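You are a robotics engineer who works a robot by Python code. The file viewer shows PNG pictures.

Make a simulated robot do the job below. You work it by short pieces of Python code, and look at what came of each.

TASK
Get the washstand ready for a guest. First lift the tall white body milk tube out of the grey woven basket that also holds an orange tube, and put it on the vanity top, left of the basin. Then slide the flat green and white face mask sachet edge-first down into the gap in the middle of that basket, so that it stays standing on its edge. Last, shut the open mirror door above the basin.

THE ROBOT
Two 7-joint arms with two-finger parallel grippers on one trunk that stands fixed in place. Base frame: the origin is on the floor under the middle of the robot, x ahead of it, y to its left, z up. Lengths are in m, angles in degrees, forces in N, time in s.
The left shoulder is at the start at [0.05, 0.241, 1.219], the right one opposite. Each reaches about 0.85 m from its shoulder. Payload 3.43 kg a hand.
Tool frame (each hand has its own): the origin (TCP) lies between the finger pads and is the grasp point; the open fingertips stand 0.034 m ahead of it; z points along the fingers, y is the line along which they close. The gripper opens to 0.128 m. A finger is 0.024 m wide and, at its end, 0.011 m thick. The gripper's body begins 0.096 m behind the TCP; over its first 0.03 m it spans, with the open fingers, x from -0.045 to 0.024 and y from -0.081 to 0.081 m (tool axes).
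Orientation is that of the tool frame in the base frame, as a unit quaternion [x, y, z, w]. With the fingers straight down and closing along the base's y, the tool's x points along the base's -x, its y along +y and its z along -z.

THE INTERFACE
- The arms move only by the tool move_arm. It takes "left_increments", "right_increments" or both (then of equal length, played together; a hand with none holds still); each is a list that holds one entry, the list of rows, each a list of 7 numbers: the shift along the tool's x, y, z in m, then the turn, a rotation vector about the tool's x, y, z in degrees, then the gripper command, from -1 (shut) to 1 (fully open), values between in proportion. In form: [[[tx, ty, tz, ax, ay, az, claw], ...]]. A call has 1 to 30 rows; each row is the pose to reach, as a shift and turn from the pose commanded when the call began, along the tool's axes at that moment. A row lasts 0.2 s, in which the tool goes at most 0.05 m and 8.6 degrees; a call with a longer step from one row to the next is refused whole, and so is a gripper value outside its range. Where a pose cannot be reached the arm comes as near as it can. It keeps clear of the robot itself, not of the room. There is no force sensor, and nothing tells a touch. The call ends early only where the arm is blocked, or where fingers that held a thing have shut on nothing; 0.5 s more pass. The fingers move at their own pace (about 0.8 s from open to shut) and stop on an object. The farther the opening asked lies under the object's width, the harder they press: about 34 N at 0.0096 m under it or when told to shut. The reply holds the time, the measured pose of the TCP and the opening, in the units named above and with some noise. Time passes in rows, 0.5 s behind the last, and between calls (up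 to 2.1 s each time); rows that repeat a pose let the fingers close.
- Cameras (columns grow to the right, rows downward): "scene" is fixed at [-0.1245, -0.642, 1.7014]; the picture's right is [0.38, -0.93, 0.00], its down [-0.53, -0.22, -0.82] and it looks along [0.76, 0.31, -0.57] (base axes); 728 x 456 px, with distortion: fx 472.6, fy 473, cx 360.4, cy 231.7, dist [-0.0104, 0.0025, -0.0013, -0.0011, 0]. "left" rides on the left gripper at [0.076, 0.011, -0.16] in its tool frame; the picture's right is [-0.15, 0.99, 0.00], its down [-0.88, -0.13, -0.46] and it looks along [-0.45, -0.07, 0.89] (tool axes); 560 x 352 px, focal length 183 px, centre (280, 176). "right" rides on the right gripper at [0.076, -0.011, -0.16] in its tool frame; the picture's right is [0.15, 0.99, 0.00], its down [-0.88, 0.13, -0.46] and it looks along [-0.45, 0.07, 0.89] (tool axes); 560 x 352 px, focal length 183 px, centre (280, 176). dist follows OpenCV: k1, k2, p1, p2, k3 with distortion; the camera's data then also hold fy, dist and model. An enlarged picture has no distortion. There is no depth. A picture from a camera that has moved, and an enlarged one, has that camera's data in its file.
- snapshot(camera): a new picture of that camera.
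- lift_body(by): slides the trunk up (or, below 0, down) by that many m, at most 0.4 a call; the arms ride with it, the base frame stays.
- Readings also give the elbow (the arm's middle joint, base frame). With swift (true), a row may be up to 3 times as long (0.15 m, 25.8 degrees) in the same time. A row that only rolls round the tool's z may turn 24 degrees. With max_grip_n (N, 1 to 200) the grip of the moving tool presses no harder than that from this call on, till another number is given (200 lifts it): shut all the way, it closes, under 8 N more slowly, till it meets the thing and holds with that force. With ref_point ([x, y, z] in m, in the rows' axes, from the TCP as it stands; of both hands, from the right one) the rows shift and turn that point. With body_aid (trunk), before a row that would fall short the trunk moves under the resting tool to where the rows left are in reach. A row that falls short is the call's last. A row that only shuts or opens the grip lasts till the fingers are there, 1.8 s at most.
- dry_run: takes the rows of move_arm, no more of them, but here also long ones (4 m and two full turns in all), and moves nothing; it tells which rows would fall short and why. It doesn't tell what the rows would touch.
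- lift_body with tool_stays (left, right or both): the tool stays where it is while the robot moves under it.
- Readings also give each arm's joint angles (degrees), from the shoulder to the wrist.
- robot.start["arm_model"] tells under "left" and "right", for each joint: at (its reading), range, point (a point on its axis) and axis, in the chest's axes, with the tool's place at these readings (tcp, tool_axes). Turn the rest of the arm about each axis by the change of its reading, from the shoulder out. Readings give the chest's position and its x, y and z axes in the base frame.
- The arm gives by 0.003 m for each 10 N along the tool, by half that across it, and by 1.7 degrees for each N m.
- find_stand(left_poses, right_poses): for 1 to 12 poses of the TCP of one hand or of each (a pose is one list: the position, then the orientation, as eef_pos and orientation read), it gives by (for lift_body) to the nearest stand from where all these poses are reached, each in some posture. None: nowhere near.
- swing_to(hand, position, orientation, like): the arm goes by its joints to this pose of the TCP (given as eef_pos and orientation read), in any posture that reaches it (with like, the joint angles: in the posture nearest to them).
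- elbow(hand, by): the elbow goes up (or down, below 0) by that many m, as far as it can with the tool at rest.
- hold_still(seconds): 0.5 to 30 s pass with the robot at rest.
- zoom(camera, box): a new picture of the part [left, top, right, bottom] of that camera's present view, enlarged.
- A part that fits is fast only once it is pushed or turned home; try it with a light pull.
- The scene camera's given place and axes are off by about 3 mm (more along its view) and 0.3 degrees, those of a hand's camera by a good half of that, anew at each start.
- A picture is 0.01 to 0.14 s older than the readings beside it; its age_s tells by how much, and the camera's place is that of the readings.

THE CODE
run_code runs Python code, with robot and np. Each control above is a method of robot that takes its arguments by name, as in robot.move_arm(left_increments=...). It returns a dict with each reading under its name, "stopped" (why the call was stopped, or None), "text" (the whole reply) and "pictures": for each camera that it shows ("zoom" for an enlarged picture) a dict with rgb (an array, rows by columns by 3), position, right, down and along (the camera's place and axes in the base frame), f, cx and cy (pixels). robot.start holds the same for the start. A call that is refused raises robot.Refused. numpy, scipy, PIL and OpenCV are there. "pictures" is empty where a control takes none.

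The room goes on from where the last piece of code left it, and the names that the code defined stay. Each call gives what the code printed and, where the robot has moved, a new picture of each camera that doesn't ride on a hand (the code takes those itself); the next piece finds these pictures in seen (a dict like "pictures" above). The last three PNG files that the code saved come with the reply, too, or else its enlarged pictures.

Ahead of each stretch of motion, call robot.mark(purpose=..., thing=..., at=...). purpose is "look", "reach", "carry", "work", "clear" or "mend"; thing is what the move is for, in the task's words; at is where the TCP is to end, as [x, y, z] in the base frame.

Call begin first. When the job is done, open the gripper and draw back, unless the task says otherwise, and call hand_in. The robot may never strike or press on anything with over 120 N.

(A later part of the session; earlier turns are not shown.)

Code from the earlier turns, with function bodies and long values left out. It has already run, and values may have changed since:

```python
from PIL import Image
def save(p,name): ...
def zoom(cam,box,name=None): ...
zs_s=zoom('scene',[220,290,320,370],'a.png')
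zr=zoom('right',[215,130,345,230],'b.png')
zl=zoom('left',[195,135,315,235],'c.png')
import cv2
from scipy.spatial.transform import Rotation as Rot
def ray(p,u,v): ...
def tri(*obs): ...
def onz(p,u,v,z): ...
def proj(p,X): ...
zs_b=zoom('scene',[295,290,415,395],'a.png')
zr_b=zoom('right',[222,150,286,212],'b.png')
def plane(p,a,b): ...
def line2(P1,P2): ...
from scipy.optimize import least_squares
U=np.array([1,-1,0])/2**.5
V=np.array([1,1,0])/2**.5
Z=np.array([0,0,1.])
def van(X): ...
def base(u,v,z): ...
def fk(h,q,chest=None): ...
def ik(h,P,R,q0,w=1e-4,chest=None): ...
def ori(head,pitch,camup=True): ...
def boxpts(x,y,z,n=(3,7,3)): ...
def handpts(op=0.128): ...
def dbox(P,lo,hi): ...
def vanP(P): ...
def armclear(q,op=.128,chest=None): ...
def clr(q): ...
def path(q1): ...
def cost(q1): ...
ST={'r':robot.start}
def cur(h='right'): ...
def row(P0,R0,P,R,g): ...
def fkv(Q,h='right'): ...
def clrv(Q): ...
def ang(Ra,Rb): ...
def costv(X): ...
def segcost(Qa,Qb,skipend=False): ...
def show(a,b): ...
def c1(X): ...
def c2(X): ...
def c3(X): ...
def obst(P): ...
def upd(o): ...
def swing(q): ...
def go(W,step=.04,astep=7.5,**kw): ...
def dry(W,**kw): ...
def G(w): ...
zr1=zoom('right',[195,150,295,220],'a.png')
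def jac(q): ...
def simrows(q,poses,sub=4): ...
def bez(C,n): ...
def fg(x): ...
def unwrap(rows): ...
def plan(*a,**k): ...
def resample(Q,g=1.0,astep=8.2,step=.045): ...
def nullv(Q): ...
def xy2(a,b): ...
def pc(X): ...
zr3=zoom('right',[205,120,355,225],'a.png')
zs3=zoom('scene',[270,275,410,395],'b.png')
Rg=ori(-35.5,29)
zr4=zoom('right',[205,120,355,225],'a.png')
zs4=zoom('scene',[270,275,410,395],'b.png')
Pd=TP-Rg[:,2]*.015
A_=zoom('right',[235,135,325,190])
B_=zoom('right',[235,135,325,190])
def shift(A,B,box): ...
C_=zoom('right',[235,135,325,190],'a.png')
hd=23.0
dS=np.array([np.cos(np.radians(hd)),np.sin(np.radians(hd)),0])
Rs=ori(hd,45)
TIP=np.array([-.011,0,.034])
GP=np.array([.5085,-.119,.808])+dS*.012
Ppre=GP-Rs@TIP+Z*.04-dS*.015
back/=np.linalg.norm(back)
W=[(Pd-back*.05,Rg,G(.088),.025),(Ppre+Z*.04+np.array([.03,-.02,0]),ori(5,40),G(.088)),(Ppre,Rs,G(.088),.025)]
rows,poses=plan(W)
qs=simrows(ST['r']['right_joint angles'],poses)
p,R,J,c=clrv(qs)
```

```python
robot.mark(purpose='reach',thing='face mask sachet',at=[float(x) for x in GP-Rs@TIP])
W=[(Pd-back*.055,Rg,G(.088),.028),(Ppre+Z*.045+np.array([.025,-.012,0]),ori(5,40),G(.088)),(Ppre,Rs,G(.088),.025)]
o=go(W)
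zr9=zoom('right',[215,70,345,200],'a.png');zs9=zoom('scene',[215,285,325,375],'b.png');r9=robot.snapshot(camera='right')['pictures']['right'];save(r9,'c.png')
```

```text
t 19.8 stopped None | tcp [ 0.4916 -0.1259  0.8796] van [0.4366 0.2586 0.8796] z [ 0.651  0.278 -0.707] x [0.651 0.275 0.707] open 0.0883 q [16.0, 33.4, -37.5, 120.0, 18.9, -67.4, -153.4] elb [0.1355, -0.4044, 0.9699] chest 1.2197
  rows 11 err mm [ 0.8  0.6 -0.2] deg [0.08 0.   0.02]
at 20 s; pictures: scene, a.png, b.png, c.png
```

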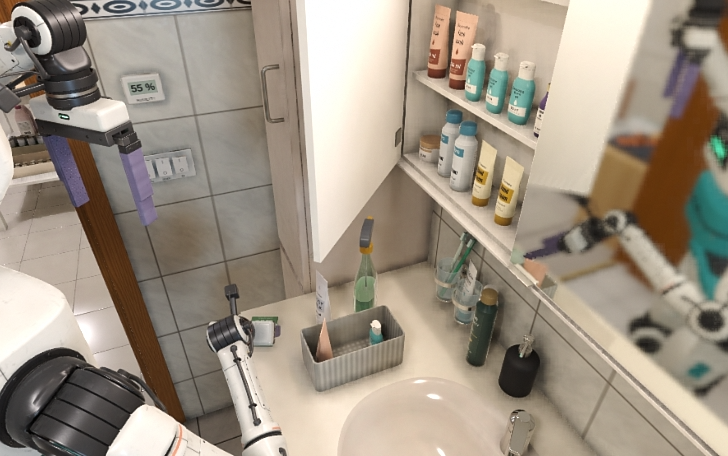

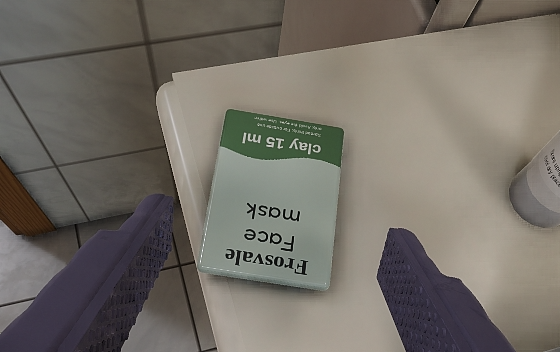

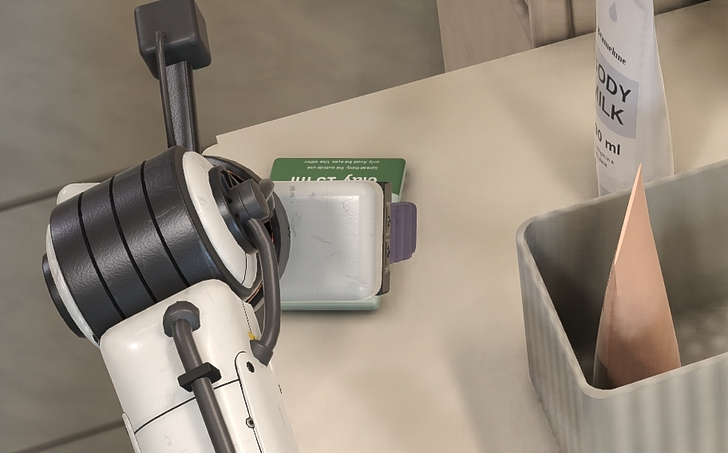

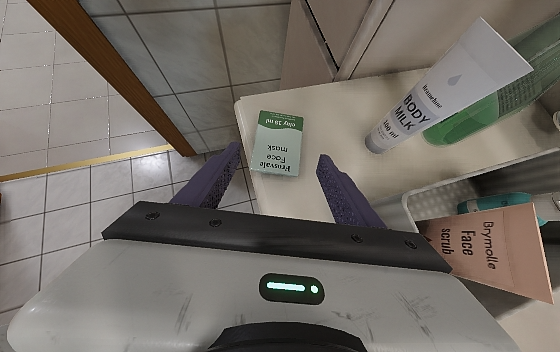

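```python
P9,R9=cur()
zr9b=zoom('right',[225,92,345,185],'a.png')
zl9=zoom('left',[205,130,305,205],'b.png')
f1=zoom('right',[205,130,275,190]);f2=zoom('right',[290,140,360,200])
Image.fromarray(np.r_[f1['rgb'],f2['rgb']]).resize((840,1056),Image.LANCZOS).point(lambda x:min(255,x*1.7)).save('c.png')
```

```text
at 20 s; pictures: a.png, b.png, c.png
```

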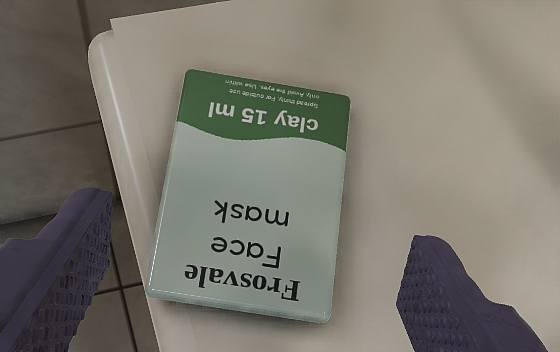

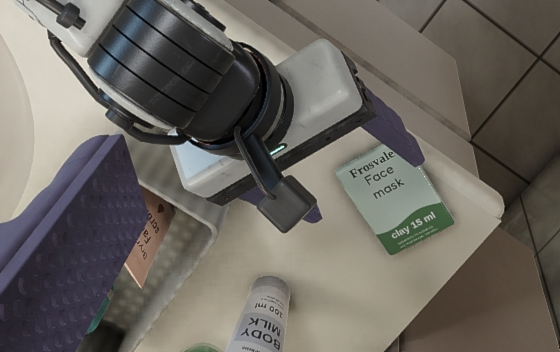

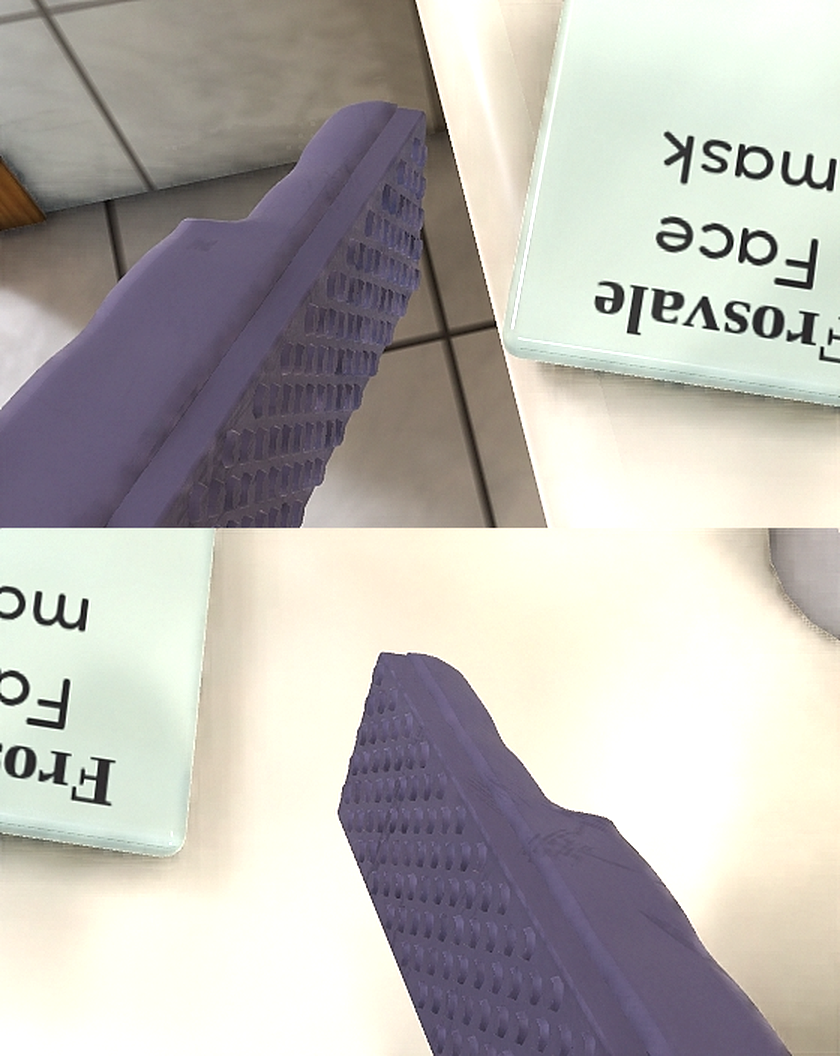

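```python
def gray(p): return cv2.cvtColor(p['rgb'],cv2.COLOR_RGB2GRAY).astype(np.float32)
def Hplane(pa,pb,z,pts):
    return cv2.getPerspectiveTransform(np.float32(pts),np.float32([proj(pb,onz(pa,*x,z)) for x in pts]))
ref=zr9b;cor=np.float32([(186,68),(352,96),(147,290),(331,314)])
mask=np.zeros((352,560),np.uint8);cv2.fillConvexPoly(mask,np.int32([(190,76),(345,102),(325,306),(155,284)]),255)
kp=np.float32([(205,110),(325,128),(180,272),(305,292)])
OBS={}
def add(n,p,u,v,cam): OBS.setdefault(n,[]).append((p,u,v,cam))
for i,k in enumerate(kp): add('s%d'%i,ref,*k,'r')
for nm,p,c,cam in [('zs',zs_s,[(262,150),(411,150),(221,313),(381,313)],'s'),('zr',zr,[(411,206),(361,217),(400,143),(348,153)],'r'),('zl',zl,[(411,148),(364,174),(366,84),(320,112)],'l'),('zr1',zr1,[(410,203),(340,236),(378,110),(308,144)],'r')]:
    H=cv2.getPerspectiveTransform(cor,np.float32(c));w=cv2.warpPerspective(gray(p),H,(560,352),flags=cv2.INTER_CUBIC|cv2.WARP_INVERSE_MAP)
    cc,M=cv2.findTransformECC(cv2.GaussianBlur(gray(ref),(0,0),2.5),cv2.GaussianBlur(w,(0,0),2),np.eye(3,dtype=np.float32),cv2.MOTION_HOMOGRAPHY,(3,200,1e-6),mask,1)
    q=cv2.perspectiveTransform(kp[None],H@M)[0];print(nm,cc)
    for i,k in enumerate(q): add('s%d'%i,p,*k,cam)
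for n,L in {'vc':[(zs_s,198,123,'s'),(zr9b,110,18.5,'r'),(zr1,446,200,'r'),(zl9,502,220,'l')],
  'mL':[(zs4,369,109,'s'),(zr4,191,101,'r'),(zr3,235,62,'r'),(zr_b,297,267,'r'),(zl,152,240,'l')],'mR':[(zs4,420,166,'s'),(zr4,385,127,'r'),(zr3,364,86,'r'),(zr_b,230,217,'r')],
  'oL':[(zs3,307,159,'s'),(zr3,201,162,'r'),(zr_b,344,215,'r'),(zr1,170,263,'r'),(zr4,154,260,'r'),(r9,531,202,'r'),(zl9,141,288,'l')],'oR':[(zs_b,214,197,'s'),(zr3,294,259,'r'),(zr_b,331,146,'r'),(zr1,146,182,'r'),(r9,552,305,'r')]}.items():
    for x in L: add(n,*x)
FT=[(f1,425/1.5,112/1.5,(1,-1)),(f2,382/1.5,(655-528)/1.5,(1,1)),(f2,339/1.5,(817-528)/1.5,(-1,1))]
def adj(p,d):
    M=np.c_[p['right'],p['down'],p['along']];u_,_,vt=np.linalg.svd(M);M=u_@vt
    M2=M@Rot.from_rotvec(np.radians(d[3:])).as_matrix();q=dict(p);q['position']=p['position']+M@d[:3]*1e-3;q['right'],q['down'],q['along']=M2.T;return q
def BA(useft=True):
    names=list(OBS);views={}
    for n in names:
        for p,u,v,c in OBS[n]:
            if c=='r': views.setdefault(tuple(p['position'].round(2)),len(views))
    X0=np.array([tri(*[o[:3] for o in OBS[n]])[0] for n in names]);nv=len(views)
    def cam(x,p,c):
        d=x[{'s':0,'r':6,'l':12}[c]:][:6].copy()
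        if c=='r': i=views[tuple(p['position'].round(2))];d=d+x[18+6*i:24+6*i]
        return adj(p,d)
    def f(x):
        X=X0+x[18+6*nv:].reshape(-1,3)*1e-3;r_=[x[:6]/[3,3,5,.3,.3,.3],x[6:12]/([1.7]*3+[.18]*3),x[12:18]/([1.7]*3+[.2]*3),x[18:18+6*nv]/np.tile([.4]*3+[.08]*3,nv)]
        for n,Xi in zip(names,X):
            for p,u,v,c in OBS[n]: r_.append((proj(cam(x,p,c),Xi)-(u,v))/(.5 if n[0]=='s' else 1.2))
        if useft:
            for p,u,v,(sx,sy) in FT: r_.append((proj(cam(x,p,'r'),P9+R9@np.array([.0115*sx,.0441*sy,.034]))-(u,v))/3)
        return np.concatenate(r_)
    s=least_squares(f,np.zeros(18+6*nv+3*len(names)),loss='soft_l1');C=np.sqrt(np.diag(np.linalg.inv(s.jac.T@s.jac)))
    print('cost',s.cost,len(s.fun));print(s.x[:18].reshape(3,6).round(2))
    X=X0+s.x[18+6*nv:].reshape(-1,3)*1e-3
    for n,Xi,c in zip(names,X,C[18+6*nv:].reshape(-1,3)): print(n,Xi,van(Xi),c.round(1))
    return s.x,dict(zip(names,X)),cam
BA(False);bx,BX,bcam=BA(True)
```

```text
zs 0.952150689298167
zr 0.9366307578627462
zl 0.9105006270002715
zr1 0.9492935997233083
cost 26.30489641262467 138
[[-0.36  2.62 -3.37 -0.1   0.1  -0.01]
 [-0.04  0.35 -2.65 -0.01  0.18 -0.04]
 [ 0.21  0.41 -0.68 -0.13  0.08  0.07]]
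s0 [ 0.5759 -0.0636  0.8079] [0.4522 0.3623 0.8079] [1.4 1.  2.4]
s1 [ 0.5957 -0.1084  0.8073] [0.4979 0.3446 0.8073] [1.3 0.8 2.1]
s2 [ 0.5113 -0.0911  0.8084] [0.4259 0.2972 0.8084] [1.  0.8 2.1]
s3 [ 0.5286 -0.1345  0.8084] [0.4689 0.2787 0.8084] [1.  0.7 1.9]
vc [ 0.5982 -0.0039  0.7991] [0.4257 0.4202 0.7991] [2.2 1.7 3.4]
mL [ 0.5694 -0.3166  0.9669] [0.6265 0.1787 0.9669] [1.3 0.7 1.7]
mR [ 0.5354 -0.363   0.969 ] [0.6353 0.1219 0.969 ] [1.1 0.8 1.6]
oL [ 0.5388 -0.2896  0.9434] [0.5857 0.1762 0.9434] [1.  0.6 1.5]
oR [ 0.4809 -0.305   0.9442] [0.5557 0.1244 0.9442] [1.  0.7 1.5]
cost 30.5404461378823 144
[[ 0.01  2.42 -4.29 -0.12  0.06 -0.05]
 [-1.47  0.47 -1.14 -0.    0.3  -0.11]
 [ 0.5   0.38 -0.71 -0.1   0.15  0.04]]
s0 [ 0.5765 -0.0623  0.806 ] [0.4517 0.3636 0.806 ] [1.3 0.8 2.2]
s1 [ 0.5965 -0.1072  0.8054] [0.4976 0.3459 0.8054] [1.1 0.7 1.9]
s2 [ 0.5118 -0.0899  0.8065] [0.4255 0.2983 0.8065] [0.9 0.6 1.9]
s3 [ 0.5292 -0.1334  0.8064] [0.4685 0.2799 0.8064] [0.8 0.6 1.7]
vc [ 0.5988 -0.0025  0.7971] [0.4252 0.4217 0.7971] [2.2 1.7 3.3]
mL [ 0.5702 -0.3159  0.9656] [0.6266 0.1798 0.9656] [1.2 0.7 1.5]
mR [ 0.5364 -0.3624  0.9676] [0.6356 0.123  0.9676] [1.  0.7 1.4]
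oL [ 0.5397 -0.289   0.9419] [0.586  0.1772 0.9419] [0.8 0.5 1.3]
oR [ 0.4818 -0.3044  0.9427] [0.5559 0.1254 0.9427] [0.9 0.6 1.4]
at 20 s; pictures: none, as the robot has not moved
```

```python
def cal(p,c):
    return adj(p,bx[{'s':0,'r':6,'l':12}[c]:][:6])
def rect(p,z,ur,vr,res=.0005):
    us=np.arange(ur[1],ur[0],-res);vs=np.arange(vr[1],vr[0],-res)
    UU,VV=np.meshgrid(us,vs,indexing='ij');X=UU[...,None]*U+VV[...,None]*V+z*Z-p['position']
    a=X@p['along'];mx=(p['cx']+p['f']*(X@p['right'])/a).astype(np.float32);my=(p['cy']+p['f']*(X@p['down'])/a).astype(np.float32)
    im=cv2.remap(p['rgb'],mx,my,cv2.INTER_CUBIC)
    for u_ in np.arange(np.ceil(ur[0]*50)/50,ur[1],.02):
        y=int(round((ur[1]-u_)/res));cv2.putText(im,'%.2f'%u_,(0,y+4),0,.35,(255,255,0))
        for v_ in np.arange(np.ceil(vr[0]*100)/100,vr[1],.01):
            x=int(round((vr[1]-v_)/res));cv2.circle(im,(x,y),1,(255,0,0) if round(v_*100)%5 else (0,255,255),-1)
    return im
c9=cal(zr9b,'r')
SC=np.array([onz(c9,*k,.8065) for k in cor]);print(SC,np.linalg.norm(SC[0]-SC[1]),np.linalg.norm(SC[2]-SC[3]),np.linalg.norm(SC[0]-SC[2]),np.linalg.norm(SC[1]-SC[3]))
zsb2=zoom('scene',[295,290,415,395])
ims=[rect(cal(p,c),.895,(.51,.77),(.075,.225)) for p,c in ((zsb2,'s'),(zr_b,'r'),(zr3,'r'),(zr4,'r'))]
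Image.fromarray(np.concatenate(ims,1)).save('a.png')
```

```text
[[ 0.5886 -0.0458  0.8065]
 [ 0.6149 -0.1096  0.8065]
 [ 0.499  -0.0831  0.8065]
 [ 0.526  -0.1456  0.8065]] 0.06900405515859905 0.06806022807082442 0.09700662944672978 0.09584507076439332
at 20 s; pictures: a.png
```

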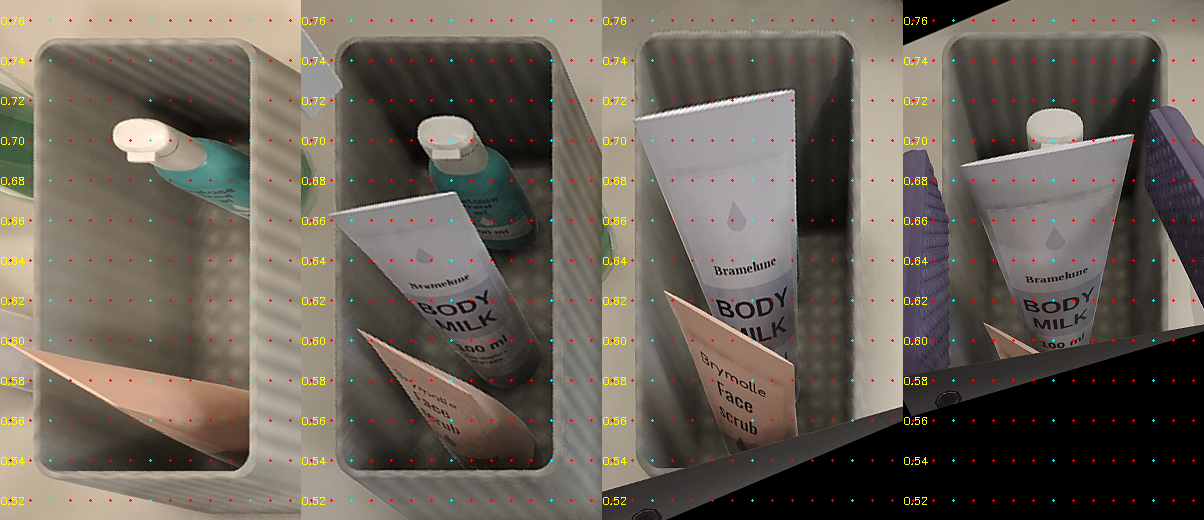

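```python
hd=22.5;dS=np.array([np.cos(np.radians(hd)),np.sin(np.radians(hd)),0]);lS=np.array([-dS[1],dS[0],0])
Rs=ori(hd,45);TIP=np.array([-.0118,0,.034])
NE=(SC[2]+SC[3])/2;GP=NE+dS*.0085;GP[2]=.801
Ps=GP-Rs@TIP
o=go([(Ps+Z*.02-dS*.003,Rs,G(.084),.02),(Ps+Z*.007,Rs,G(.082),.008)])
P10,R10=cur();print('tip',P10+R10@TIP)
zr10=zoom('right',[225,92,345,185],'a.png');zl10=zoom('left',[245,148,305,192],'b.png');zs10=zoom('scene',[215,285,325,375],'c.png')
```

```text
t 21.2 stopped None | tcp [ 0.5063 -0.1168  0.8411] van [0.4406 0.2754 0.8411] z [ 0.649  0.273 -0.71 ] x [0.656 0.272 0.704] open 0.0813 q [15.9, 30.5, -40.3, 112.0, 15.4, -61.3, -153.3] elb [0.14, -0.3853, 0.9588] chest 1.2197
  rows 4 err mm [0.4 0.3 0.7] deg [0.05 0.3  0.14]
tip [ 0.5206 -0.1107  0.8086]
at 21 s; pictures: scene, a.png, b.png, c.png
```

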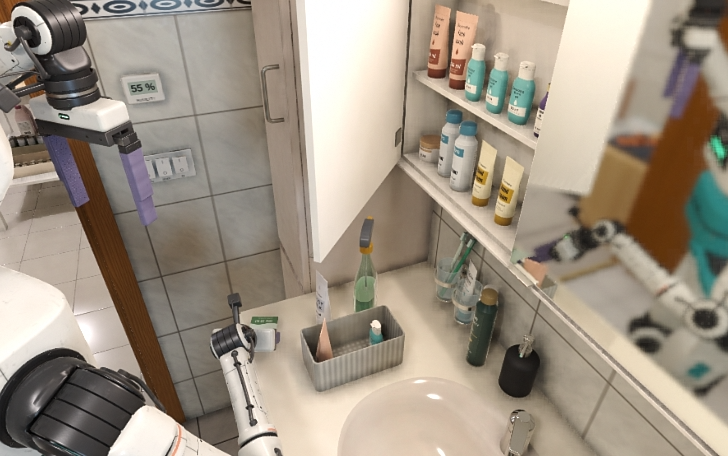

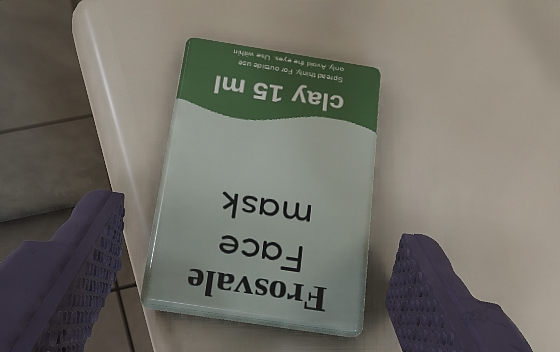

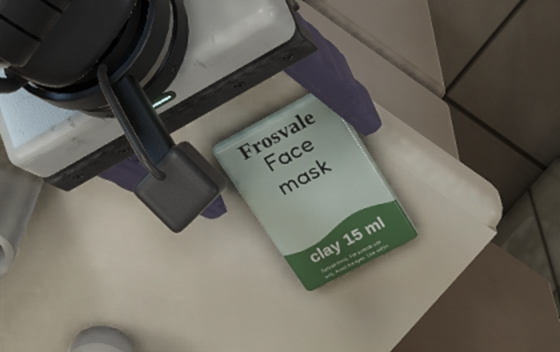

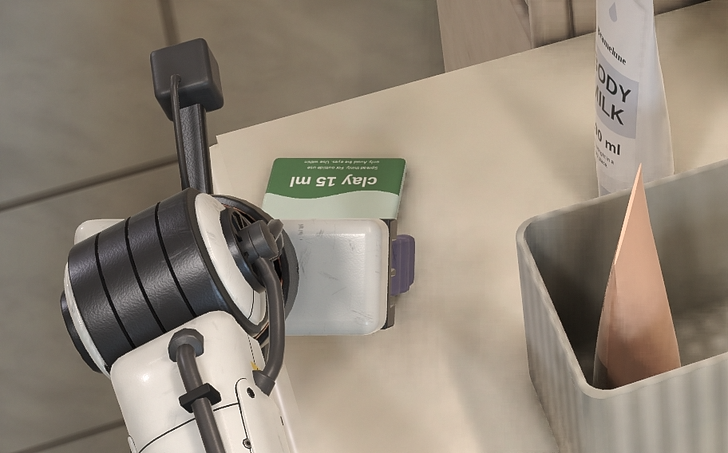

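```python
def track(p,c):
    H=cv2.getPerspectiveTransform(cor,np.float32(c));w=cv2.warpPerspective(gray(p),H,(560,352),flags=cv2.INTER_CUBIC|cv2.WARP_INVERSE_MAP)
    cc,M=cv2.findTransformECC(cv2.GaussianBlur(gray(ref),(0,0),2),cv2.GaussianBlur(w,(0,0),2),np.eye(3,dtype=np.float32),cv2.MOTION_HOMOGRAPHY,(3,200,1e-6),mask,1)
    return cv2.perspectiveTransform(kp[None],H@M)[0],cc
c10=[(187,37),(382,67),(142,300),(364,330)]
q,cc=track(zr10,c10);print(cc)
for i,k in enumerate(q): add('s%d'%i,zr10,*k,'r')
bx,BX,bcam=BA(True)
cc10=cal(zr10,'r')
for sy in (-1,1):
    X=P10+R10@np.array([-.0115,.0406*sy,.034]);print(sy,proj(cc10,X),proj(cal(zl10,'l'),X),proj(cal(zl10,'l'),X+R10[:,0]*.023))
zt=np.mean([BX['s%d'%i][2] for i in (2,3)])
for k in c10:
    X=onz(cc10,*k,zt)-(P10+R10@TIP);print((X@dS*1e3).round(1),(X@lS*1e3).round(1),(X[2]*1e3).round(1))
```

```text
0.9508009925962285
cost 31.498683119586733 158
[[-0.01  2.29 -4.35 -0.13  0.08 -0.05]
 [-1.75  0.45 -0.85 -0.01  0.31 -0.13]
 [ 0.5   0.39 -0.59 -0.1   0.15  0.03]]
s0 [ 0.5769 -0.0624  0.8055] [0.452  0.3638 0.8055] [1.1 0.7 1.9]
s1 [ 0.597  -0.1071  0.8046] [0.4979 0.3464 0.8046] [1.  0.6 1.6]
s2 [ 0.512  -0.09    0.8061] [0.4257 0.2984 0.8061] [0.7 0.6 1.7]
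s3 [ 0.5296 -0.1333  0.8057] [0.4688 0.2802 0.8057] [0.7 0.5 1.5]
vc [ 0.5992 -0.0024  0.7965] [0.4254 0.422  0.7965] [2.1 1.7 3.2]
mL [ 0.5705 -0.316   0.9652] [0.6269 0.1799 0.9652] [1.2 0.6 1.4]
mR [ 0.5367 -0.3625  0.9672] [0.6358 0.1231 0.9672] [1.  0.7 1.3]
oL [ 0.5399 -0.289   0.9415] [0.5862 0.1774 0.9415] [0.8 0.5 1.2]
oR [ 0.4821 -0.3045  0.9423] [0.5562 0.1255 0.9423] [0.9 0.6 1.3]
-1 [121.5561 265.9674] [344.6187  98.9299] [361.5523 137.0973]
1 [385.1748 302.5417] [210.3643 173.1334] [225.4534 211.1195]
88.0 33.2 -2.7
88.9 -35.6 -2.7
-8.7 33.2 -2.7
-8.5 -35.2 -2.7
at 21 s; pictures: none, as the robot has not moved
```

```python
Ps2=Ps-Z*.0013-lS*.001
o=go([(Ps2,Rs,G(.082),.005)])
P11,R11=cur();print('tip',P11+R11@TIP)
zr11=zoom('right',[225,92,345,185],'a.png');zl11=zoom('left',[245,148,305,192],'b.png')
```

```text
t 22.1 stopped None | tcp [ 0.5069 -0.118   0.8319] van [0.4419 0.275  0.8319] z [ 0.652  0.273 -0.707] x [0.653 0.271 0.707] open 0.0812 q [17.1, 32.3, -43.1, 111.0, 15.1, -59.0, -150.6] elb [0.1435, -0.3943, 0.9693] chest 1.2202
  rows 2 err mm [ 0.6  0.  -0.2] deg [0.1  0.05 0.14]
tip [ 0.5214 -0.1119  0.7995]
at 22 s; pictures: scene, a.png, b.png
```

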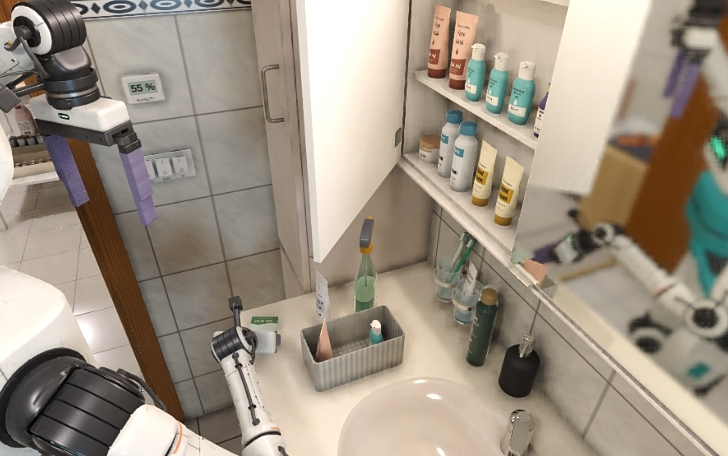

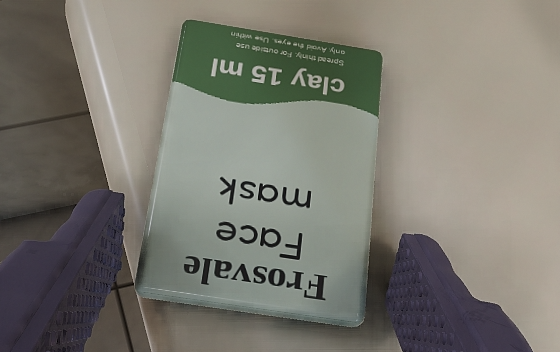

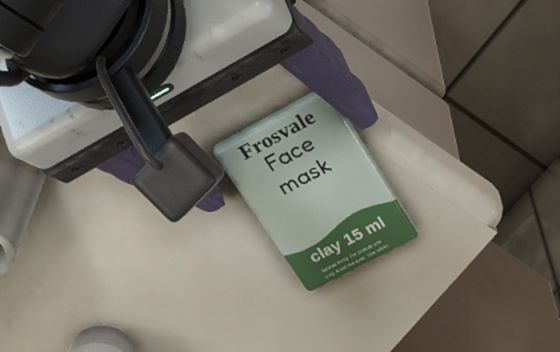

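```python
o=go([(Ps2,Rs,-1)],max_grip_n=15)
P12,R12=cur();print('tip',P12+R12@TIP)
zr12=zoom('right',[225,92,345,185],'a.png');zl12=zoom('left',[245,148,305,192],'b.png')
```

```text
t 23.3 stopped None | tcp [ 0.5049 -0.1173  0.8333] van [0.44   0.2741 0.8333] z [ 0.656  0.27  -0.705] x [0.651 0.272 0.709] open 0.0693 q [16.8, 32.2, -43.1, 111.1, 14.4, -58.8, -150.4] elb [0.1406, -0.3938, 0.9653] chest 1.2202
  rows 1 err mm [-1.4  0.7  1.2] deg [-0.07 -0.2   0.04]
tip [ 0.5195 -0.1113  0.801 ]
at 23 s; pictures: scene, a.png, b.png
```

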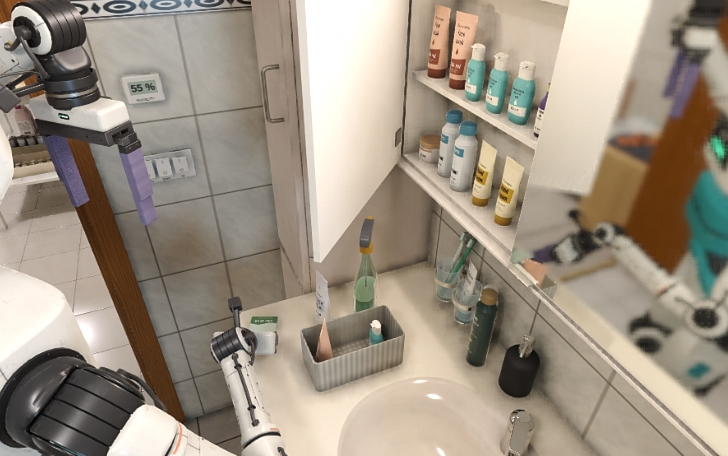

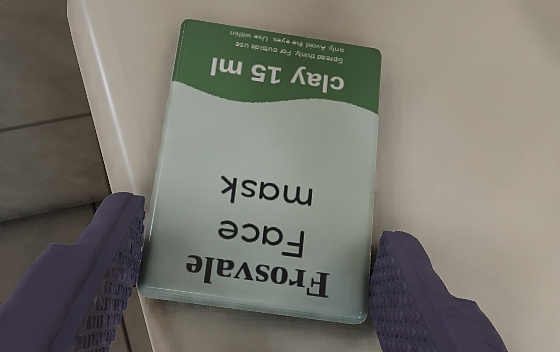

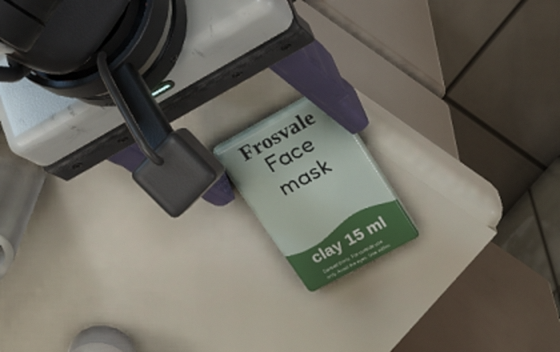

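```python
Ri=ori(-45,45,False)
robot.mark(purpose='carry',thing='face mask sachet',at=[float(x) for x in base(.645,.152,.895)-Ri@TIP])
o=go([(Ps2+Z*.008,Rs,-1,.004),(Ps2+Z*.025,Rs,-1,.01)])
P13,R13=cur();print('tip',P13+R13@TIP)
zr13=zoom('right',[225,92,345,185],'a.png');zl13=zoom('left',[245,148,305,192],'b.png')
```

```text
t 24.5 stopped None | tcp [ 0.5061 -0.1178  0.8562] van [0.4412 0.2746 0.8562] z [ 0.655  0.268 -0.707] x [0.652 0.271 0.708] open 0.0693 q [19.0, 32.9, -42.7, 114.2, 16.6, -63.0, -150.1] elb [0.1482, -0.3989, 0.9716] chest 1.2201
  rows 4 err mm [-0.2  0.2 -0.9] deg [-0.15 -0.11 -0.1 ]
tip [ 0.5207 -0.1119  0.8238]
at 25 s; pictures: scene, a.png, b.png
```

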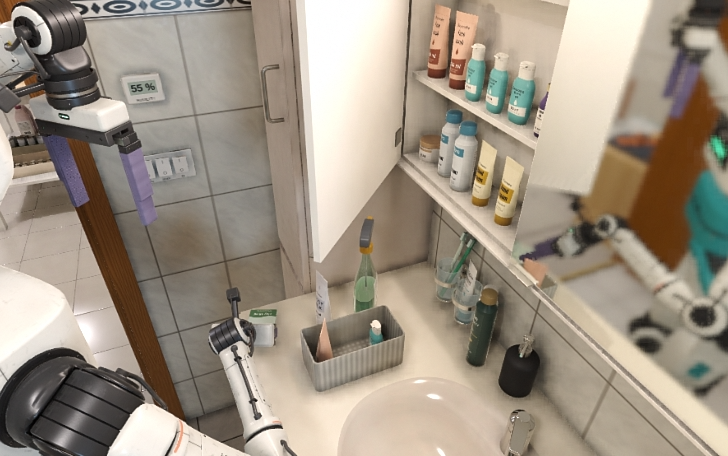

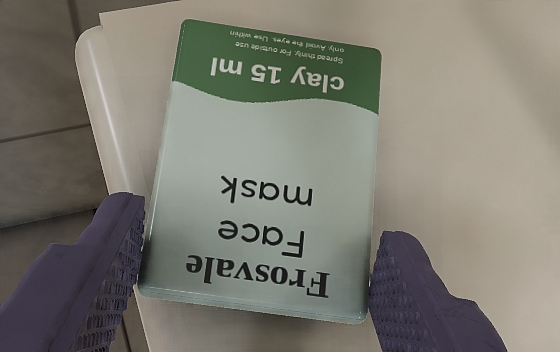

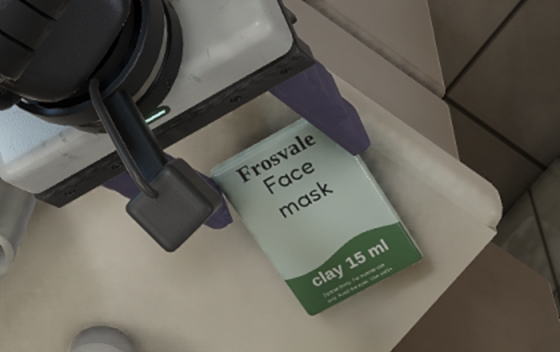

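```python
c12=[(182,18),(381,48),(137,284),(369,315)]
cc12=cal(zr12,'r');SW=np.array([onz(cc12,*k,.8055) for k in c12])
print([( ((X-P12-R12@TIP)@dS*1e3).round(1),((X-P12-R12@TIP)@lS*1e3).round(1)) for X in SW])
TH=.008
ctr=SW.mean(0)-Z*TH/2;ax=(SW[0]+SW[1]-SW[2]-SW[3]);ax/=np.linalg.norm(ax);print('heading',np.degrees(np.arctan2(ax[1],ax[0])))
Ct=R12.T@(ctr-P12);At=R12.T@np.c_[ax,np.cross(Z,ax),Z];print(Ct,At)
SP=boxpts((-.049,.049),(-.035,.035),(-.004,.004),(7,7,2))@At.T+Ct
def hp2(op):
    o=op/2
    return np.r_[boxpts((-.045,.024),(-.085,.085),(-.126,-.096),(3,15,2)),boxpts((-.034,.032),(-.092,.092),(-.17,-.12),(3,15,3)),boxpts((.05,.108),(-.037,.015),(-.195,-.145),(3,3,3)),boxpts((-.04,.04),(-.04,.04),(-.2,-.17),(3,3,2)),
      *[boxpts((-.012,.012),(sg*o,sg*(o+.011)),(-.004,.034),(2,2,5)) for sg in (1,-1)],*[boxpts((-.014,.014),(sg*o,sg*(o+.018)),(-.096,-.004),(2,2,10)) for sg in (1,-1)]]
def dseg(P,a,b):
    d=b-a;t=np.clip((P-a)@d/(d@d),0,1);return np.linalg.norm(P-a-t[:,None]*d,axis=1)
def fine(P):
    Q=vanP(P);oL,oR=BX['oL'],BX['oR']
    orange=np.min([dseg(P,oL+(oR-oL)*.45*s-Z*.14*s,oR+(oL-oR)*.45*s-Z*.14*s)-.001-.016*min(1,s*1.3) for s in np.linspace(0,1,15)],0)
    wall=np.min([dbox(Q,(.531,.096,.8),(.752,.1,.897)),dbox(Q,(.531,.204,.8),(.752,.208,.897)),dbox(Q,(.531,.096,.8),(.535,.208,.897))],0)
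    return {'door':dbox(P,(.448,-.335,1.18),(.88,-.315,1.9)).min(),'orange':orange.min(),'wall':wall.min(),'milk':dbox(Q,(.597,.26,.8),(.637,.32,.965)).min(),'teal':dbox(Q,(.682,.135,.8),(.716,.17,.905)).min(),'left':dbox(P,(.285,-.14,1.305),(.315,.025,1.44)).min(),'tall':dbox(Q,(.59,.41,0),(1,.72,2)).min()}
def check(W,op=.0693,held=True,**k):
    rows,poses=plan(W,**k);qs=simrows(ST['r']['right_joint angles'],poses)
    for (P,R,g),q in zip(poses,qs):
        a=fine(hp2(op)@R.T+P);b=fine(SP@R.T+P) if held else {}
        print(van(P+R@TIP).round(3),q.round(0),{k:round(float(v),3) for k,v in a.items() if v<.05},{k:round(float(v),3) for k,v in b.items() if v<.05})
def tp(u,v,z,head,pitch,roll):
    R=ori(head,pitch)@Rot.from_rotvec([0,0,np.radians(roll)]).as_matrix();return (base(u,v,z)-R@TIP,R,-1)
from scipy.interpolate import PchipInterpolator
t0=van(Ps2+Z*.025+Rs@TIP)
K=np.array([[0,*t0,22.5,45,0],[3,.449,.286,.885,20,45,5],[7,.458,.27,.97,8,43,45],[12,.475,.225,1.025,-15,40,120],[16,.51,.18,1.045,-34,37,168],[19,.56,.158,1.047,-43,36,180],[21,.60,.152,1.04,-45,37,180],[23,.628,.152,1.018,-45,41.5,180],[25,.638,.152,.995,-45,45,180]])
F=PchipInterpolator(K[:,0],K[:,1:]);W=[tp(*F(i)) for i in range(1,26)]
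check(W,astep=30)
```

```text
[(np.float64(87.9), np.float64(35.3)), (np.float64(89.1), np.float64(-32.5)), (np.float64(-7.4), np.float64(35.1)), (np.float64(-7.2), np.float64(-33.8))]
heading 22.964599585100498
[ 0.0172 -0.001   0.0624] [[ 0.7051 -0.0036  0.7091]
 [-0.0074 -1.      0.0024]
 [ 0.709  -0.007  -0.7051]]
[0.448 0.289 0.844] [  20.   33.  -42.  117.   18.  -67. -149.] {} {}
[0.448 0.287 0.865] [  21.   33.  -40.  119.   19.  -71. -147.] {} {}
[0.449 0.286 0.885] [  22.   32.  -39.  122.   19.  -75. -144.] {} {}
[0.45  0.284 0.907] [  23.   30.  -36.  124.   19.  -81. -139.] {} {}
[0.453 0.28  0.93 ] [  23.   26.  -32.  126.   17.  -87. -130.] {} {}
[0.455 0.275 0.952] [  22.   21.  -29.  129.   13.  -93. -119.] {} {'milk': 0.05}
[0.458 0.27  0.97 ] [  22.   16.  -26.  131.    8.  -98. -109.] {} {'milk': 0.046}
[0.461 0.263 0.984] [  21.   11.  -24.  132.    1. -102.  -98.] {} {'milk': 0.048}
[0.464 0.255 0.997] [  19.    5.  -22.  134.   -7. -106.  -86.] {} {'milk': 0.047}
[0.467 0.245 1.008] [  18.   -2.  -21.  136.  -17. -107.  -74.] {} {'wall': 0.043, 'milk': 0.046}
[0.47  0.235 1.017] [  16.   -8.  -21.  136.  -26. -107.  -61.] {} {'wall': 0.044}
[0.475 0.225 1.025] [  14.  -13.  -21.  137.  -35. -106.  -49.] {} {'wall': 0.048}
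[0.481 0.214 1.032] [  13.  -18.  -21.  136.  -43. -104.  -36.] {} {'orange': 0.045}
[0.489 0.202 1.038] [  12.  -22.  -21.  135.  -50. -101.  -22.] {} {'orange': 0.04}
[0.499 0.19  1.043] [ 12. -23. -21. 134. -55. -99.  -8.] {} {'orange': 0.034}
[0.51  0.18  1.045] [ 13. -23. -20. 132. -58. -99.   3.] {} {'orange': 0.028}
[0.524 0.171 1.046] [ 15. -23. -18. 130. -59. -99.  11.] {} {'orange': 0.021}
[0.541 0.164 1.047] [ 17. -23. -15. 128. -60. -98.  17.] {} {'orange': 0.015}
[0.56  0.158 1.047] [ 19. -23. -12. 126. -60. -97.  19.] {} {'orange': 0.015}
[0.58  0.154 1.045] [ 21. -22.  -8. 124. -58. -96.  19.] {} {'orange': 0.013}
[0.6   0.152 1.04 ] [ 24. -21.  -5. 121. -56. -95.  19.] {'door': 0.042} {'orange': 0.023}
[0.616 0.152 1.03 ] [ 26. -20.  -1. 119. -53. -95.  18.] {'door': 0.035} {'orange': 0.035, 'wall': 0.047}
[0.628 0.152 1.018] [ 27. -19.   2. 116. -50. -95.  18.] {'door': 0.033} {'orange': 0.041, 'wall': 0.035}
[0.635 0.152 1.007] [ 28. -19.   4. 114. -49. -95.  18.] {'door': 0.039} {'orange': 0.045, 'wall': 0.026, 'teal': 0.043}
[0.638 0.152 0.995] [ 28. -18.   6. 113. -47. -95.  18.] {'door': 0.038} {'orange': 0.045, 'wall': 0.018, 'teal': 0.04}
at 25 s; pictures: none, as the robot has not moved
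```

```python
K[5,3]+=.003;K[6,3]+=.003
F=PchipInterpolator(K[:,0],K[:,1:])
def resampleF(F,a,b,astep=8.3,step=.03):
    t=np.linspace(a,b,400);T=[tp(*F(x)) for x in t];p=np.array([x[0] for x in T]);R=np.array([x[1] for x in T])
    d=np.maximum(np.linalg.norm(np.diff(p,axis=0),axis=1)/step,np.degrees(ang(R[:-1],R[1:]))/astep);c=np.r_[0,np.cumsum(d)];n=int(np.ceil(c[-1]))
    return [tp(*F(x)) for x in np.interp(np.linspace(0,c[-1],n+1)[1:],c,t)]
W=resampleF(F,0,25);print(len(W))
Wd=W[1::2]+[W[-1],tp(.638,.152,.945,-45,45,180),tp(.638,.152,.89,-45,45,180)]
dry(Wd,astep=30,step=.1)
```

```text
33
19 every row is in reach
at 25 s; pictures: scene
```

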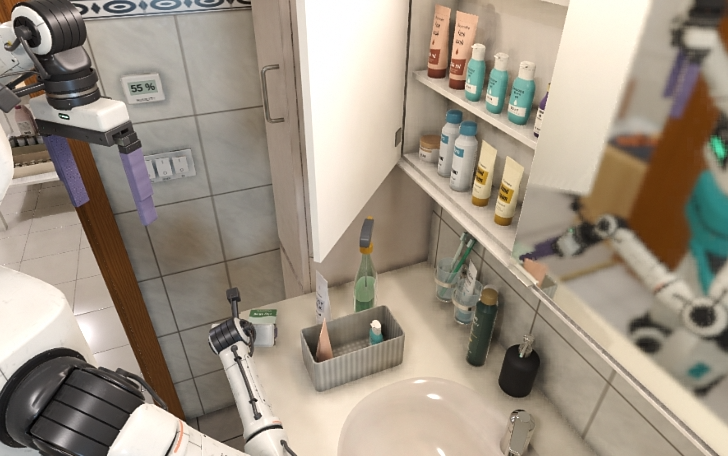

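```python
W=resampleF(F,0,16.5);print(len(W))
o=go(W,astep=8.55,step=.049)
zr14=zoom('right',[225,92,345,185],'a.png');zs14=zoom('scene',[230,215,420,395],'b.png')
print(track(zr14,c12)[0]-track(zr12,c12)[0])
```

```text
28
t 30.6 stopped None | tcp [ 0.4624 -0.2224  1.0592] van [0.4842 0.1697 1.0592] z [ 0.649 -0.47  -0.598] x [-0.572  0.216 -0.791] open 0.0693 q [19.6, -11.2, -24.3, 131.0, -50.9, -110.4, 15.0] elb [0.168, -0.1758, 0.9432] chest 1.2196
  rows 28 err mm [1.8 0.1 2. ] deg [-0.12  0.05  0.04]
[[ 0.6117  0.2244]
 [ 0.3926 -0.171 ]
 [ 0.3005 -1.0637]
 [ 0.7678  1.0182]]
at 31 s; pictures: scene, a.png, b.png
```

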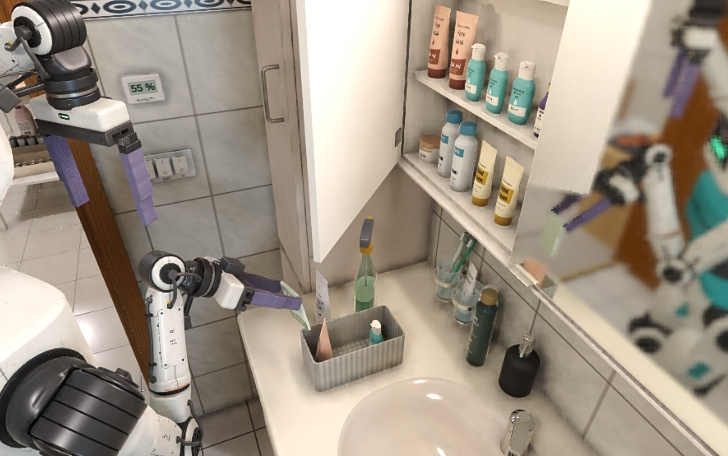

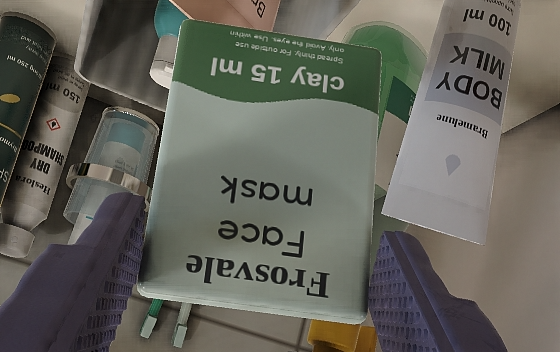

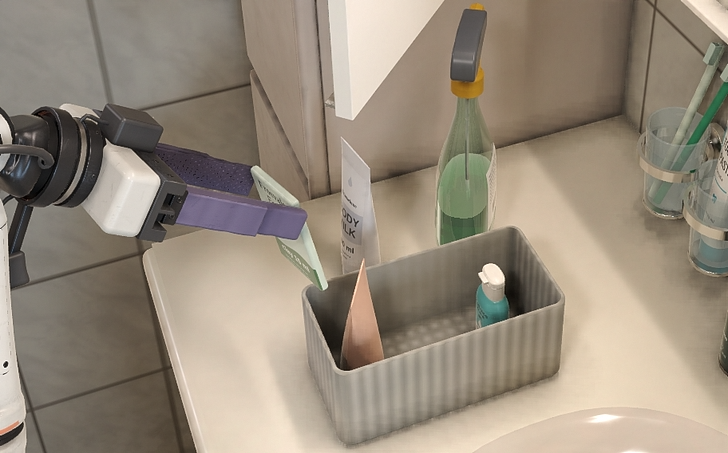

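```python
P,R=cur()
zz=zoom('scene',[190,235,320,335]);cz=cal(zz,'s');im=zz['rgb'].copy()
def drawbox(im,c,P,R,lo,hi,col):
    pts=boxpts((lo[0],hi[0]),(lo[1],hi[1]),(lo[2],hi[2]),(2,2,2));q=[proj(c,P+R@x) for x in pts]
    for i in range(8):
        for b in (1,2,4):
            if not i&b: cv2.line(im,tuple(np.int32(q[i]*16)),tuple(np.int32(q[i|b]*16)),col,1,cv2.LINE_AA,4)
drawbox(im,cz,P,R,(-.045,-.02,-.14),(-.024,.02,-.105),(255,0,0))
drawbox(im,cz,P+R@Ct,R@At,(-.049,-.035,-.004),(.049,.035,.004),(0,0,255))
Image.fromarray(im).save('a.png')
zs15=zoom('scene',[260,265,340,340],'b.png')
zl15=zoom('left',[170,100,330,230],'c.png')
```

```text
at 31 s; pictures: a.png, b.png, c.png
```

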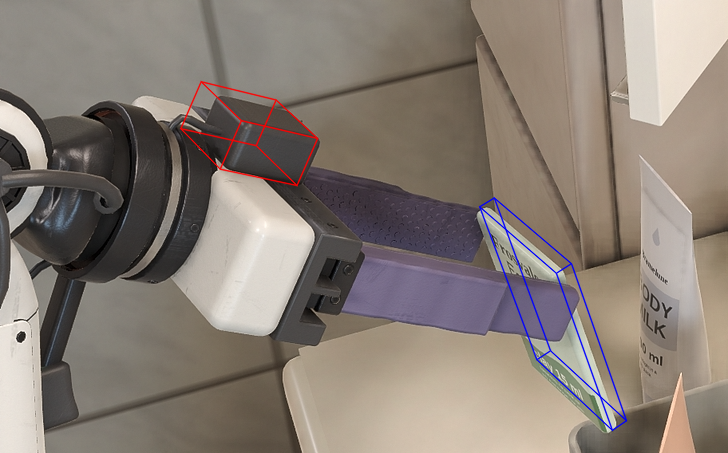

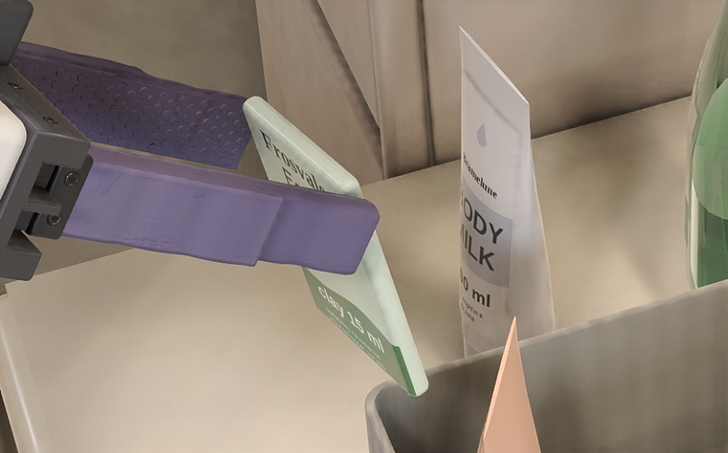

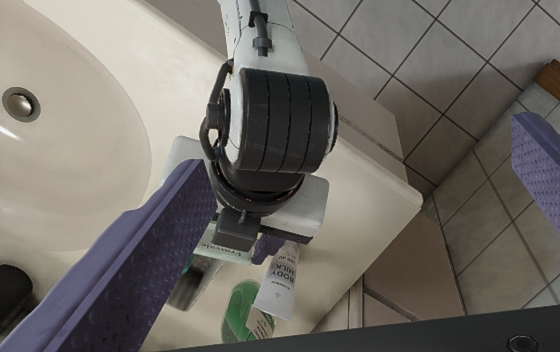

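```python
W=resampleF(F,16.5,25,step=.022)+[tp(.638,.152,z_,-45,45.15,180) for z_ in (.975,.955,.937,.925)]
o=go(W,astep=8.55,step=.049)
P,R=cur();print('tip',van(P+R@TIP),'axis',van(R@At[:,0]))
zr16=zoom('right',[185,70,385,225],'a.png');zs16=zoom('scene',[290,285,415,395],'b.png')
```

```text
t 33.2 stopped None | tcp [ 0.5357 -0.3202  0.942 ] van [0.6052 0.1524 0.942 ] z [ 0.502 -0.499 -0.707] x [-0.501  0.498 -0.708] open 0.0693 q [19.7, -9.0, -0.4, 109.1, -38.6, -91.7, 31.3] elb [0.1722, -0.1945, 0.9388] chest 1.2197
  rows 11 err mm [-0.   0.6  1.2] deg [-0.14 -0.12  0.2 ]
tip [0.6376 0.1525 0.9263] axis [ 0.0034 -0.0076 -1.    ]
at 33 s; pictures: scene, a.png, b.png
```

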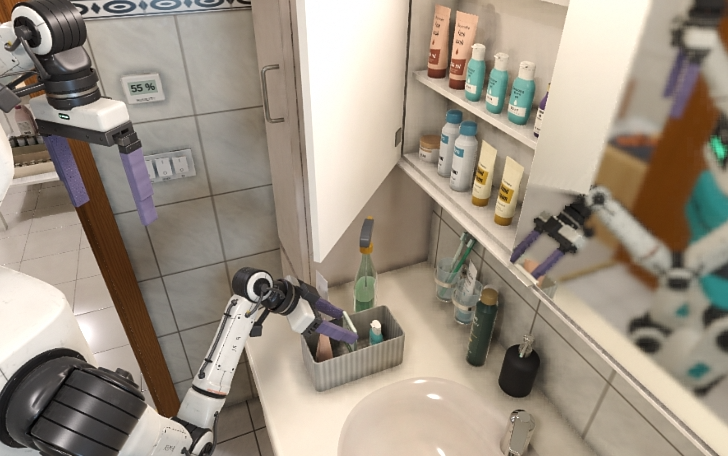

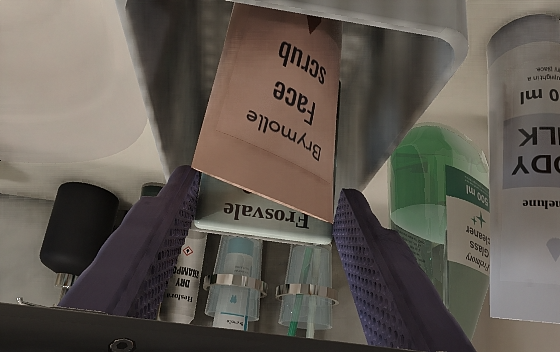

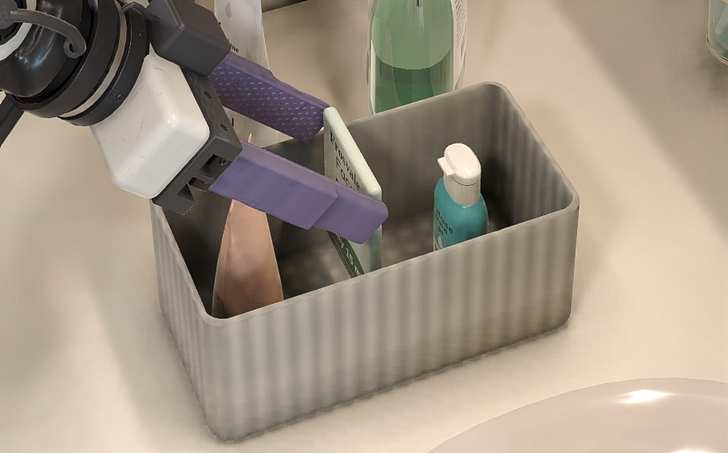

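```python
c16=cal(zr16,'r')
add('oL',zr16,333,221,'r');add('oR',zr16,191,166,'r')
za=zoom('right',[195,85,275,150]);zb=zoom('right',[285,85,365,160])
Image.fromarray(np.r_[za['rgb'],zb['rgb']]).point(lambda x:min(255,x*1.6)).save('a.png')
im=zr16['rgb'].copy();im=cv2.resize(im,None,fx=2,fy=2,interpolation=cv2.INTER_CUBIC)
for v_ in (.096,.1,.204,.208):
    for u_ in np.arange(.55,.7,.01): cv2.circle(im,tuple(np.int32(proj(c16,base(u_,v_,.897))*2)),1,(255,0,0),-1)
for n in ('oL','oR'): print(n,proj(c16,BX[n]),R.T@(BX[n]-P))
Image.fromarray(im).save('b.png')
im=zs16['rgb'].copy();cz=cal(zs16,'s')
for z_,col in ((.798,(255,0,0)),(.897,(0,0,255))):
    for u_ in np.arange(.54,.75,.01): cv2.circle(im,tuple(np.int32(proj(cz,base(u_,.096,z_)))),1,col,-1)
    for v_ in np.arange(.1,.21,.01): cv2.circle(im,tuple(np.int32(proj(cz,base(.531,v_,z_)))),1,col,-1)
Image.fromarray(im).save('c.png')
print('sachet bottom',(SP@R.T+P)[:,2].min(),'centre',van(P+R@Ct))
```

```text
oL [338.2641 220.67  ] [ 0.0137  0.0251 -0.0131]
oR [200.6007 166.4845] [ 0.0345 -0.0267 -0.035 ]
sachet bottom 0.836439602379762 centre [0.6372 0.1515 0.8857]
at 33 s; pictures: a.png, b.png, c.png
```

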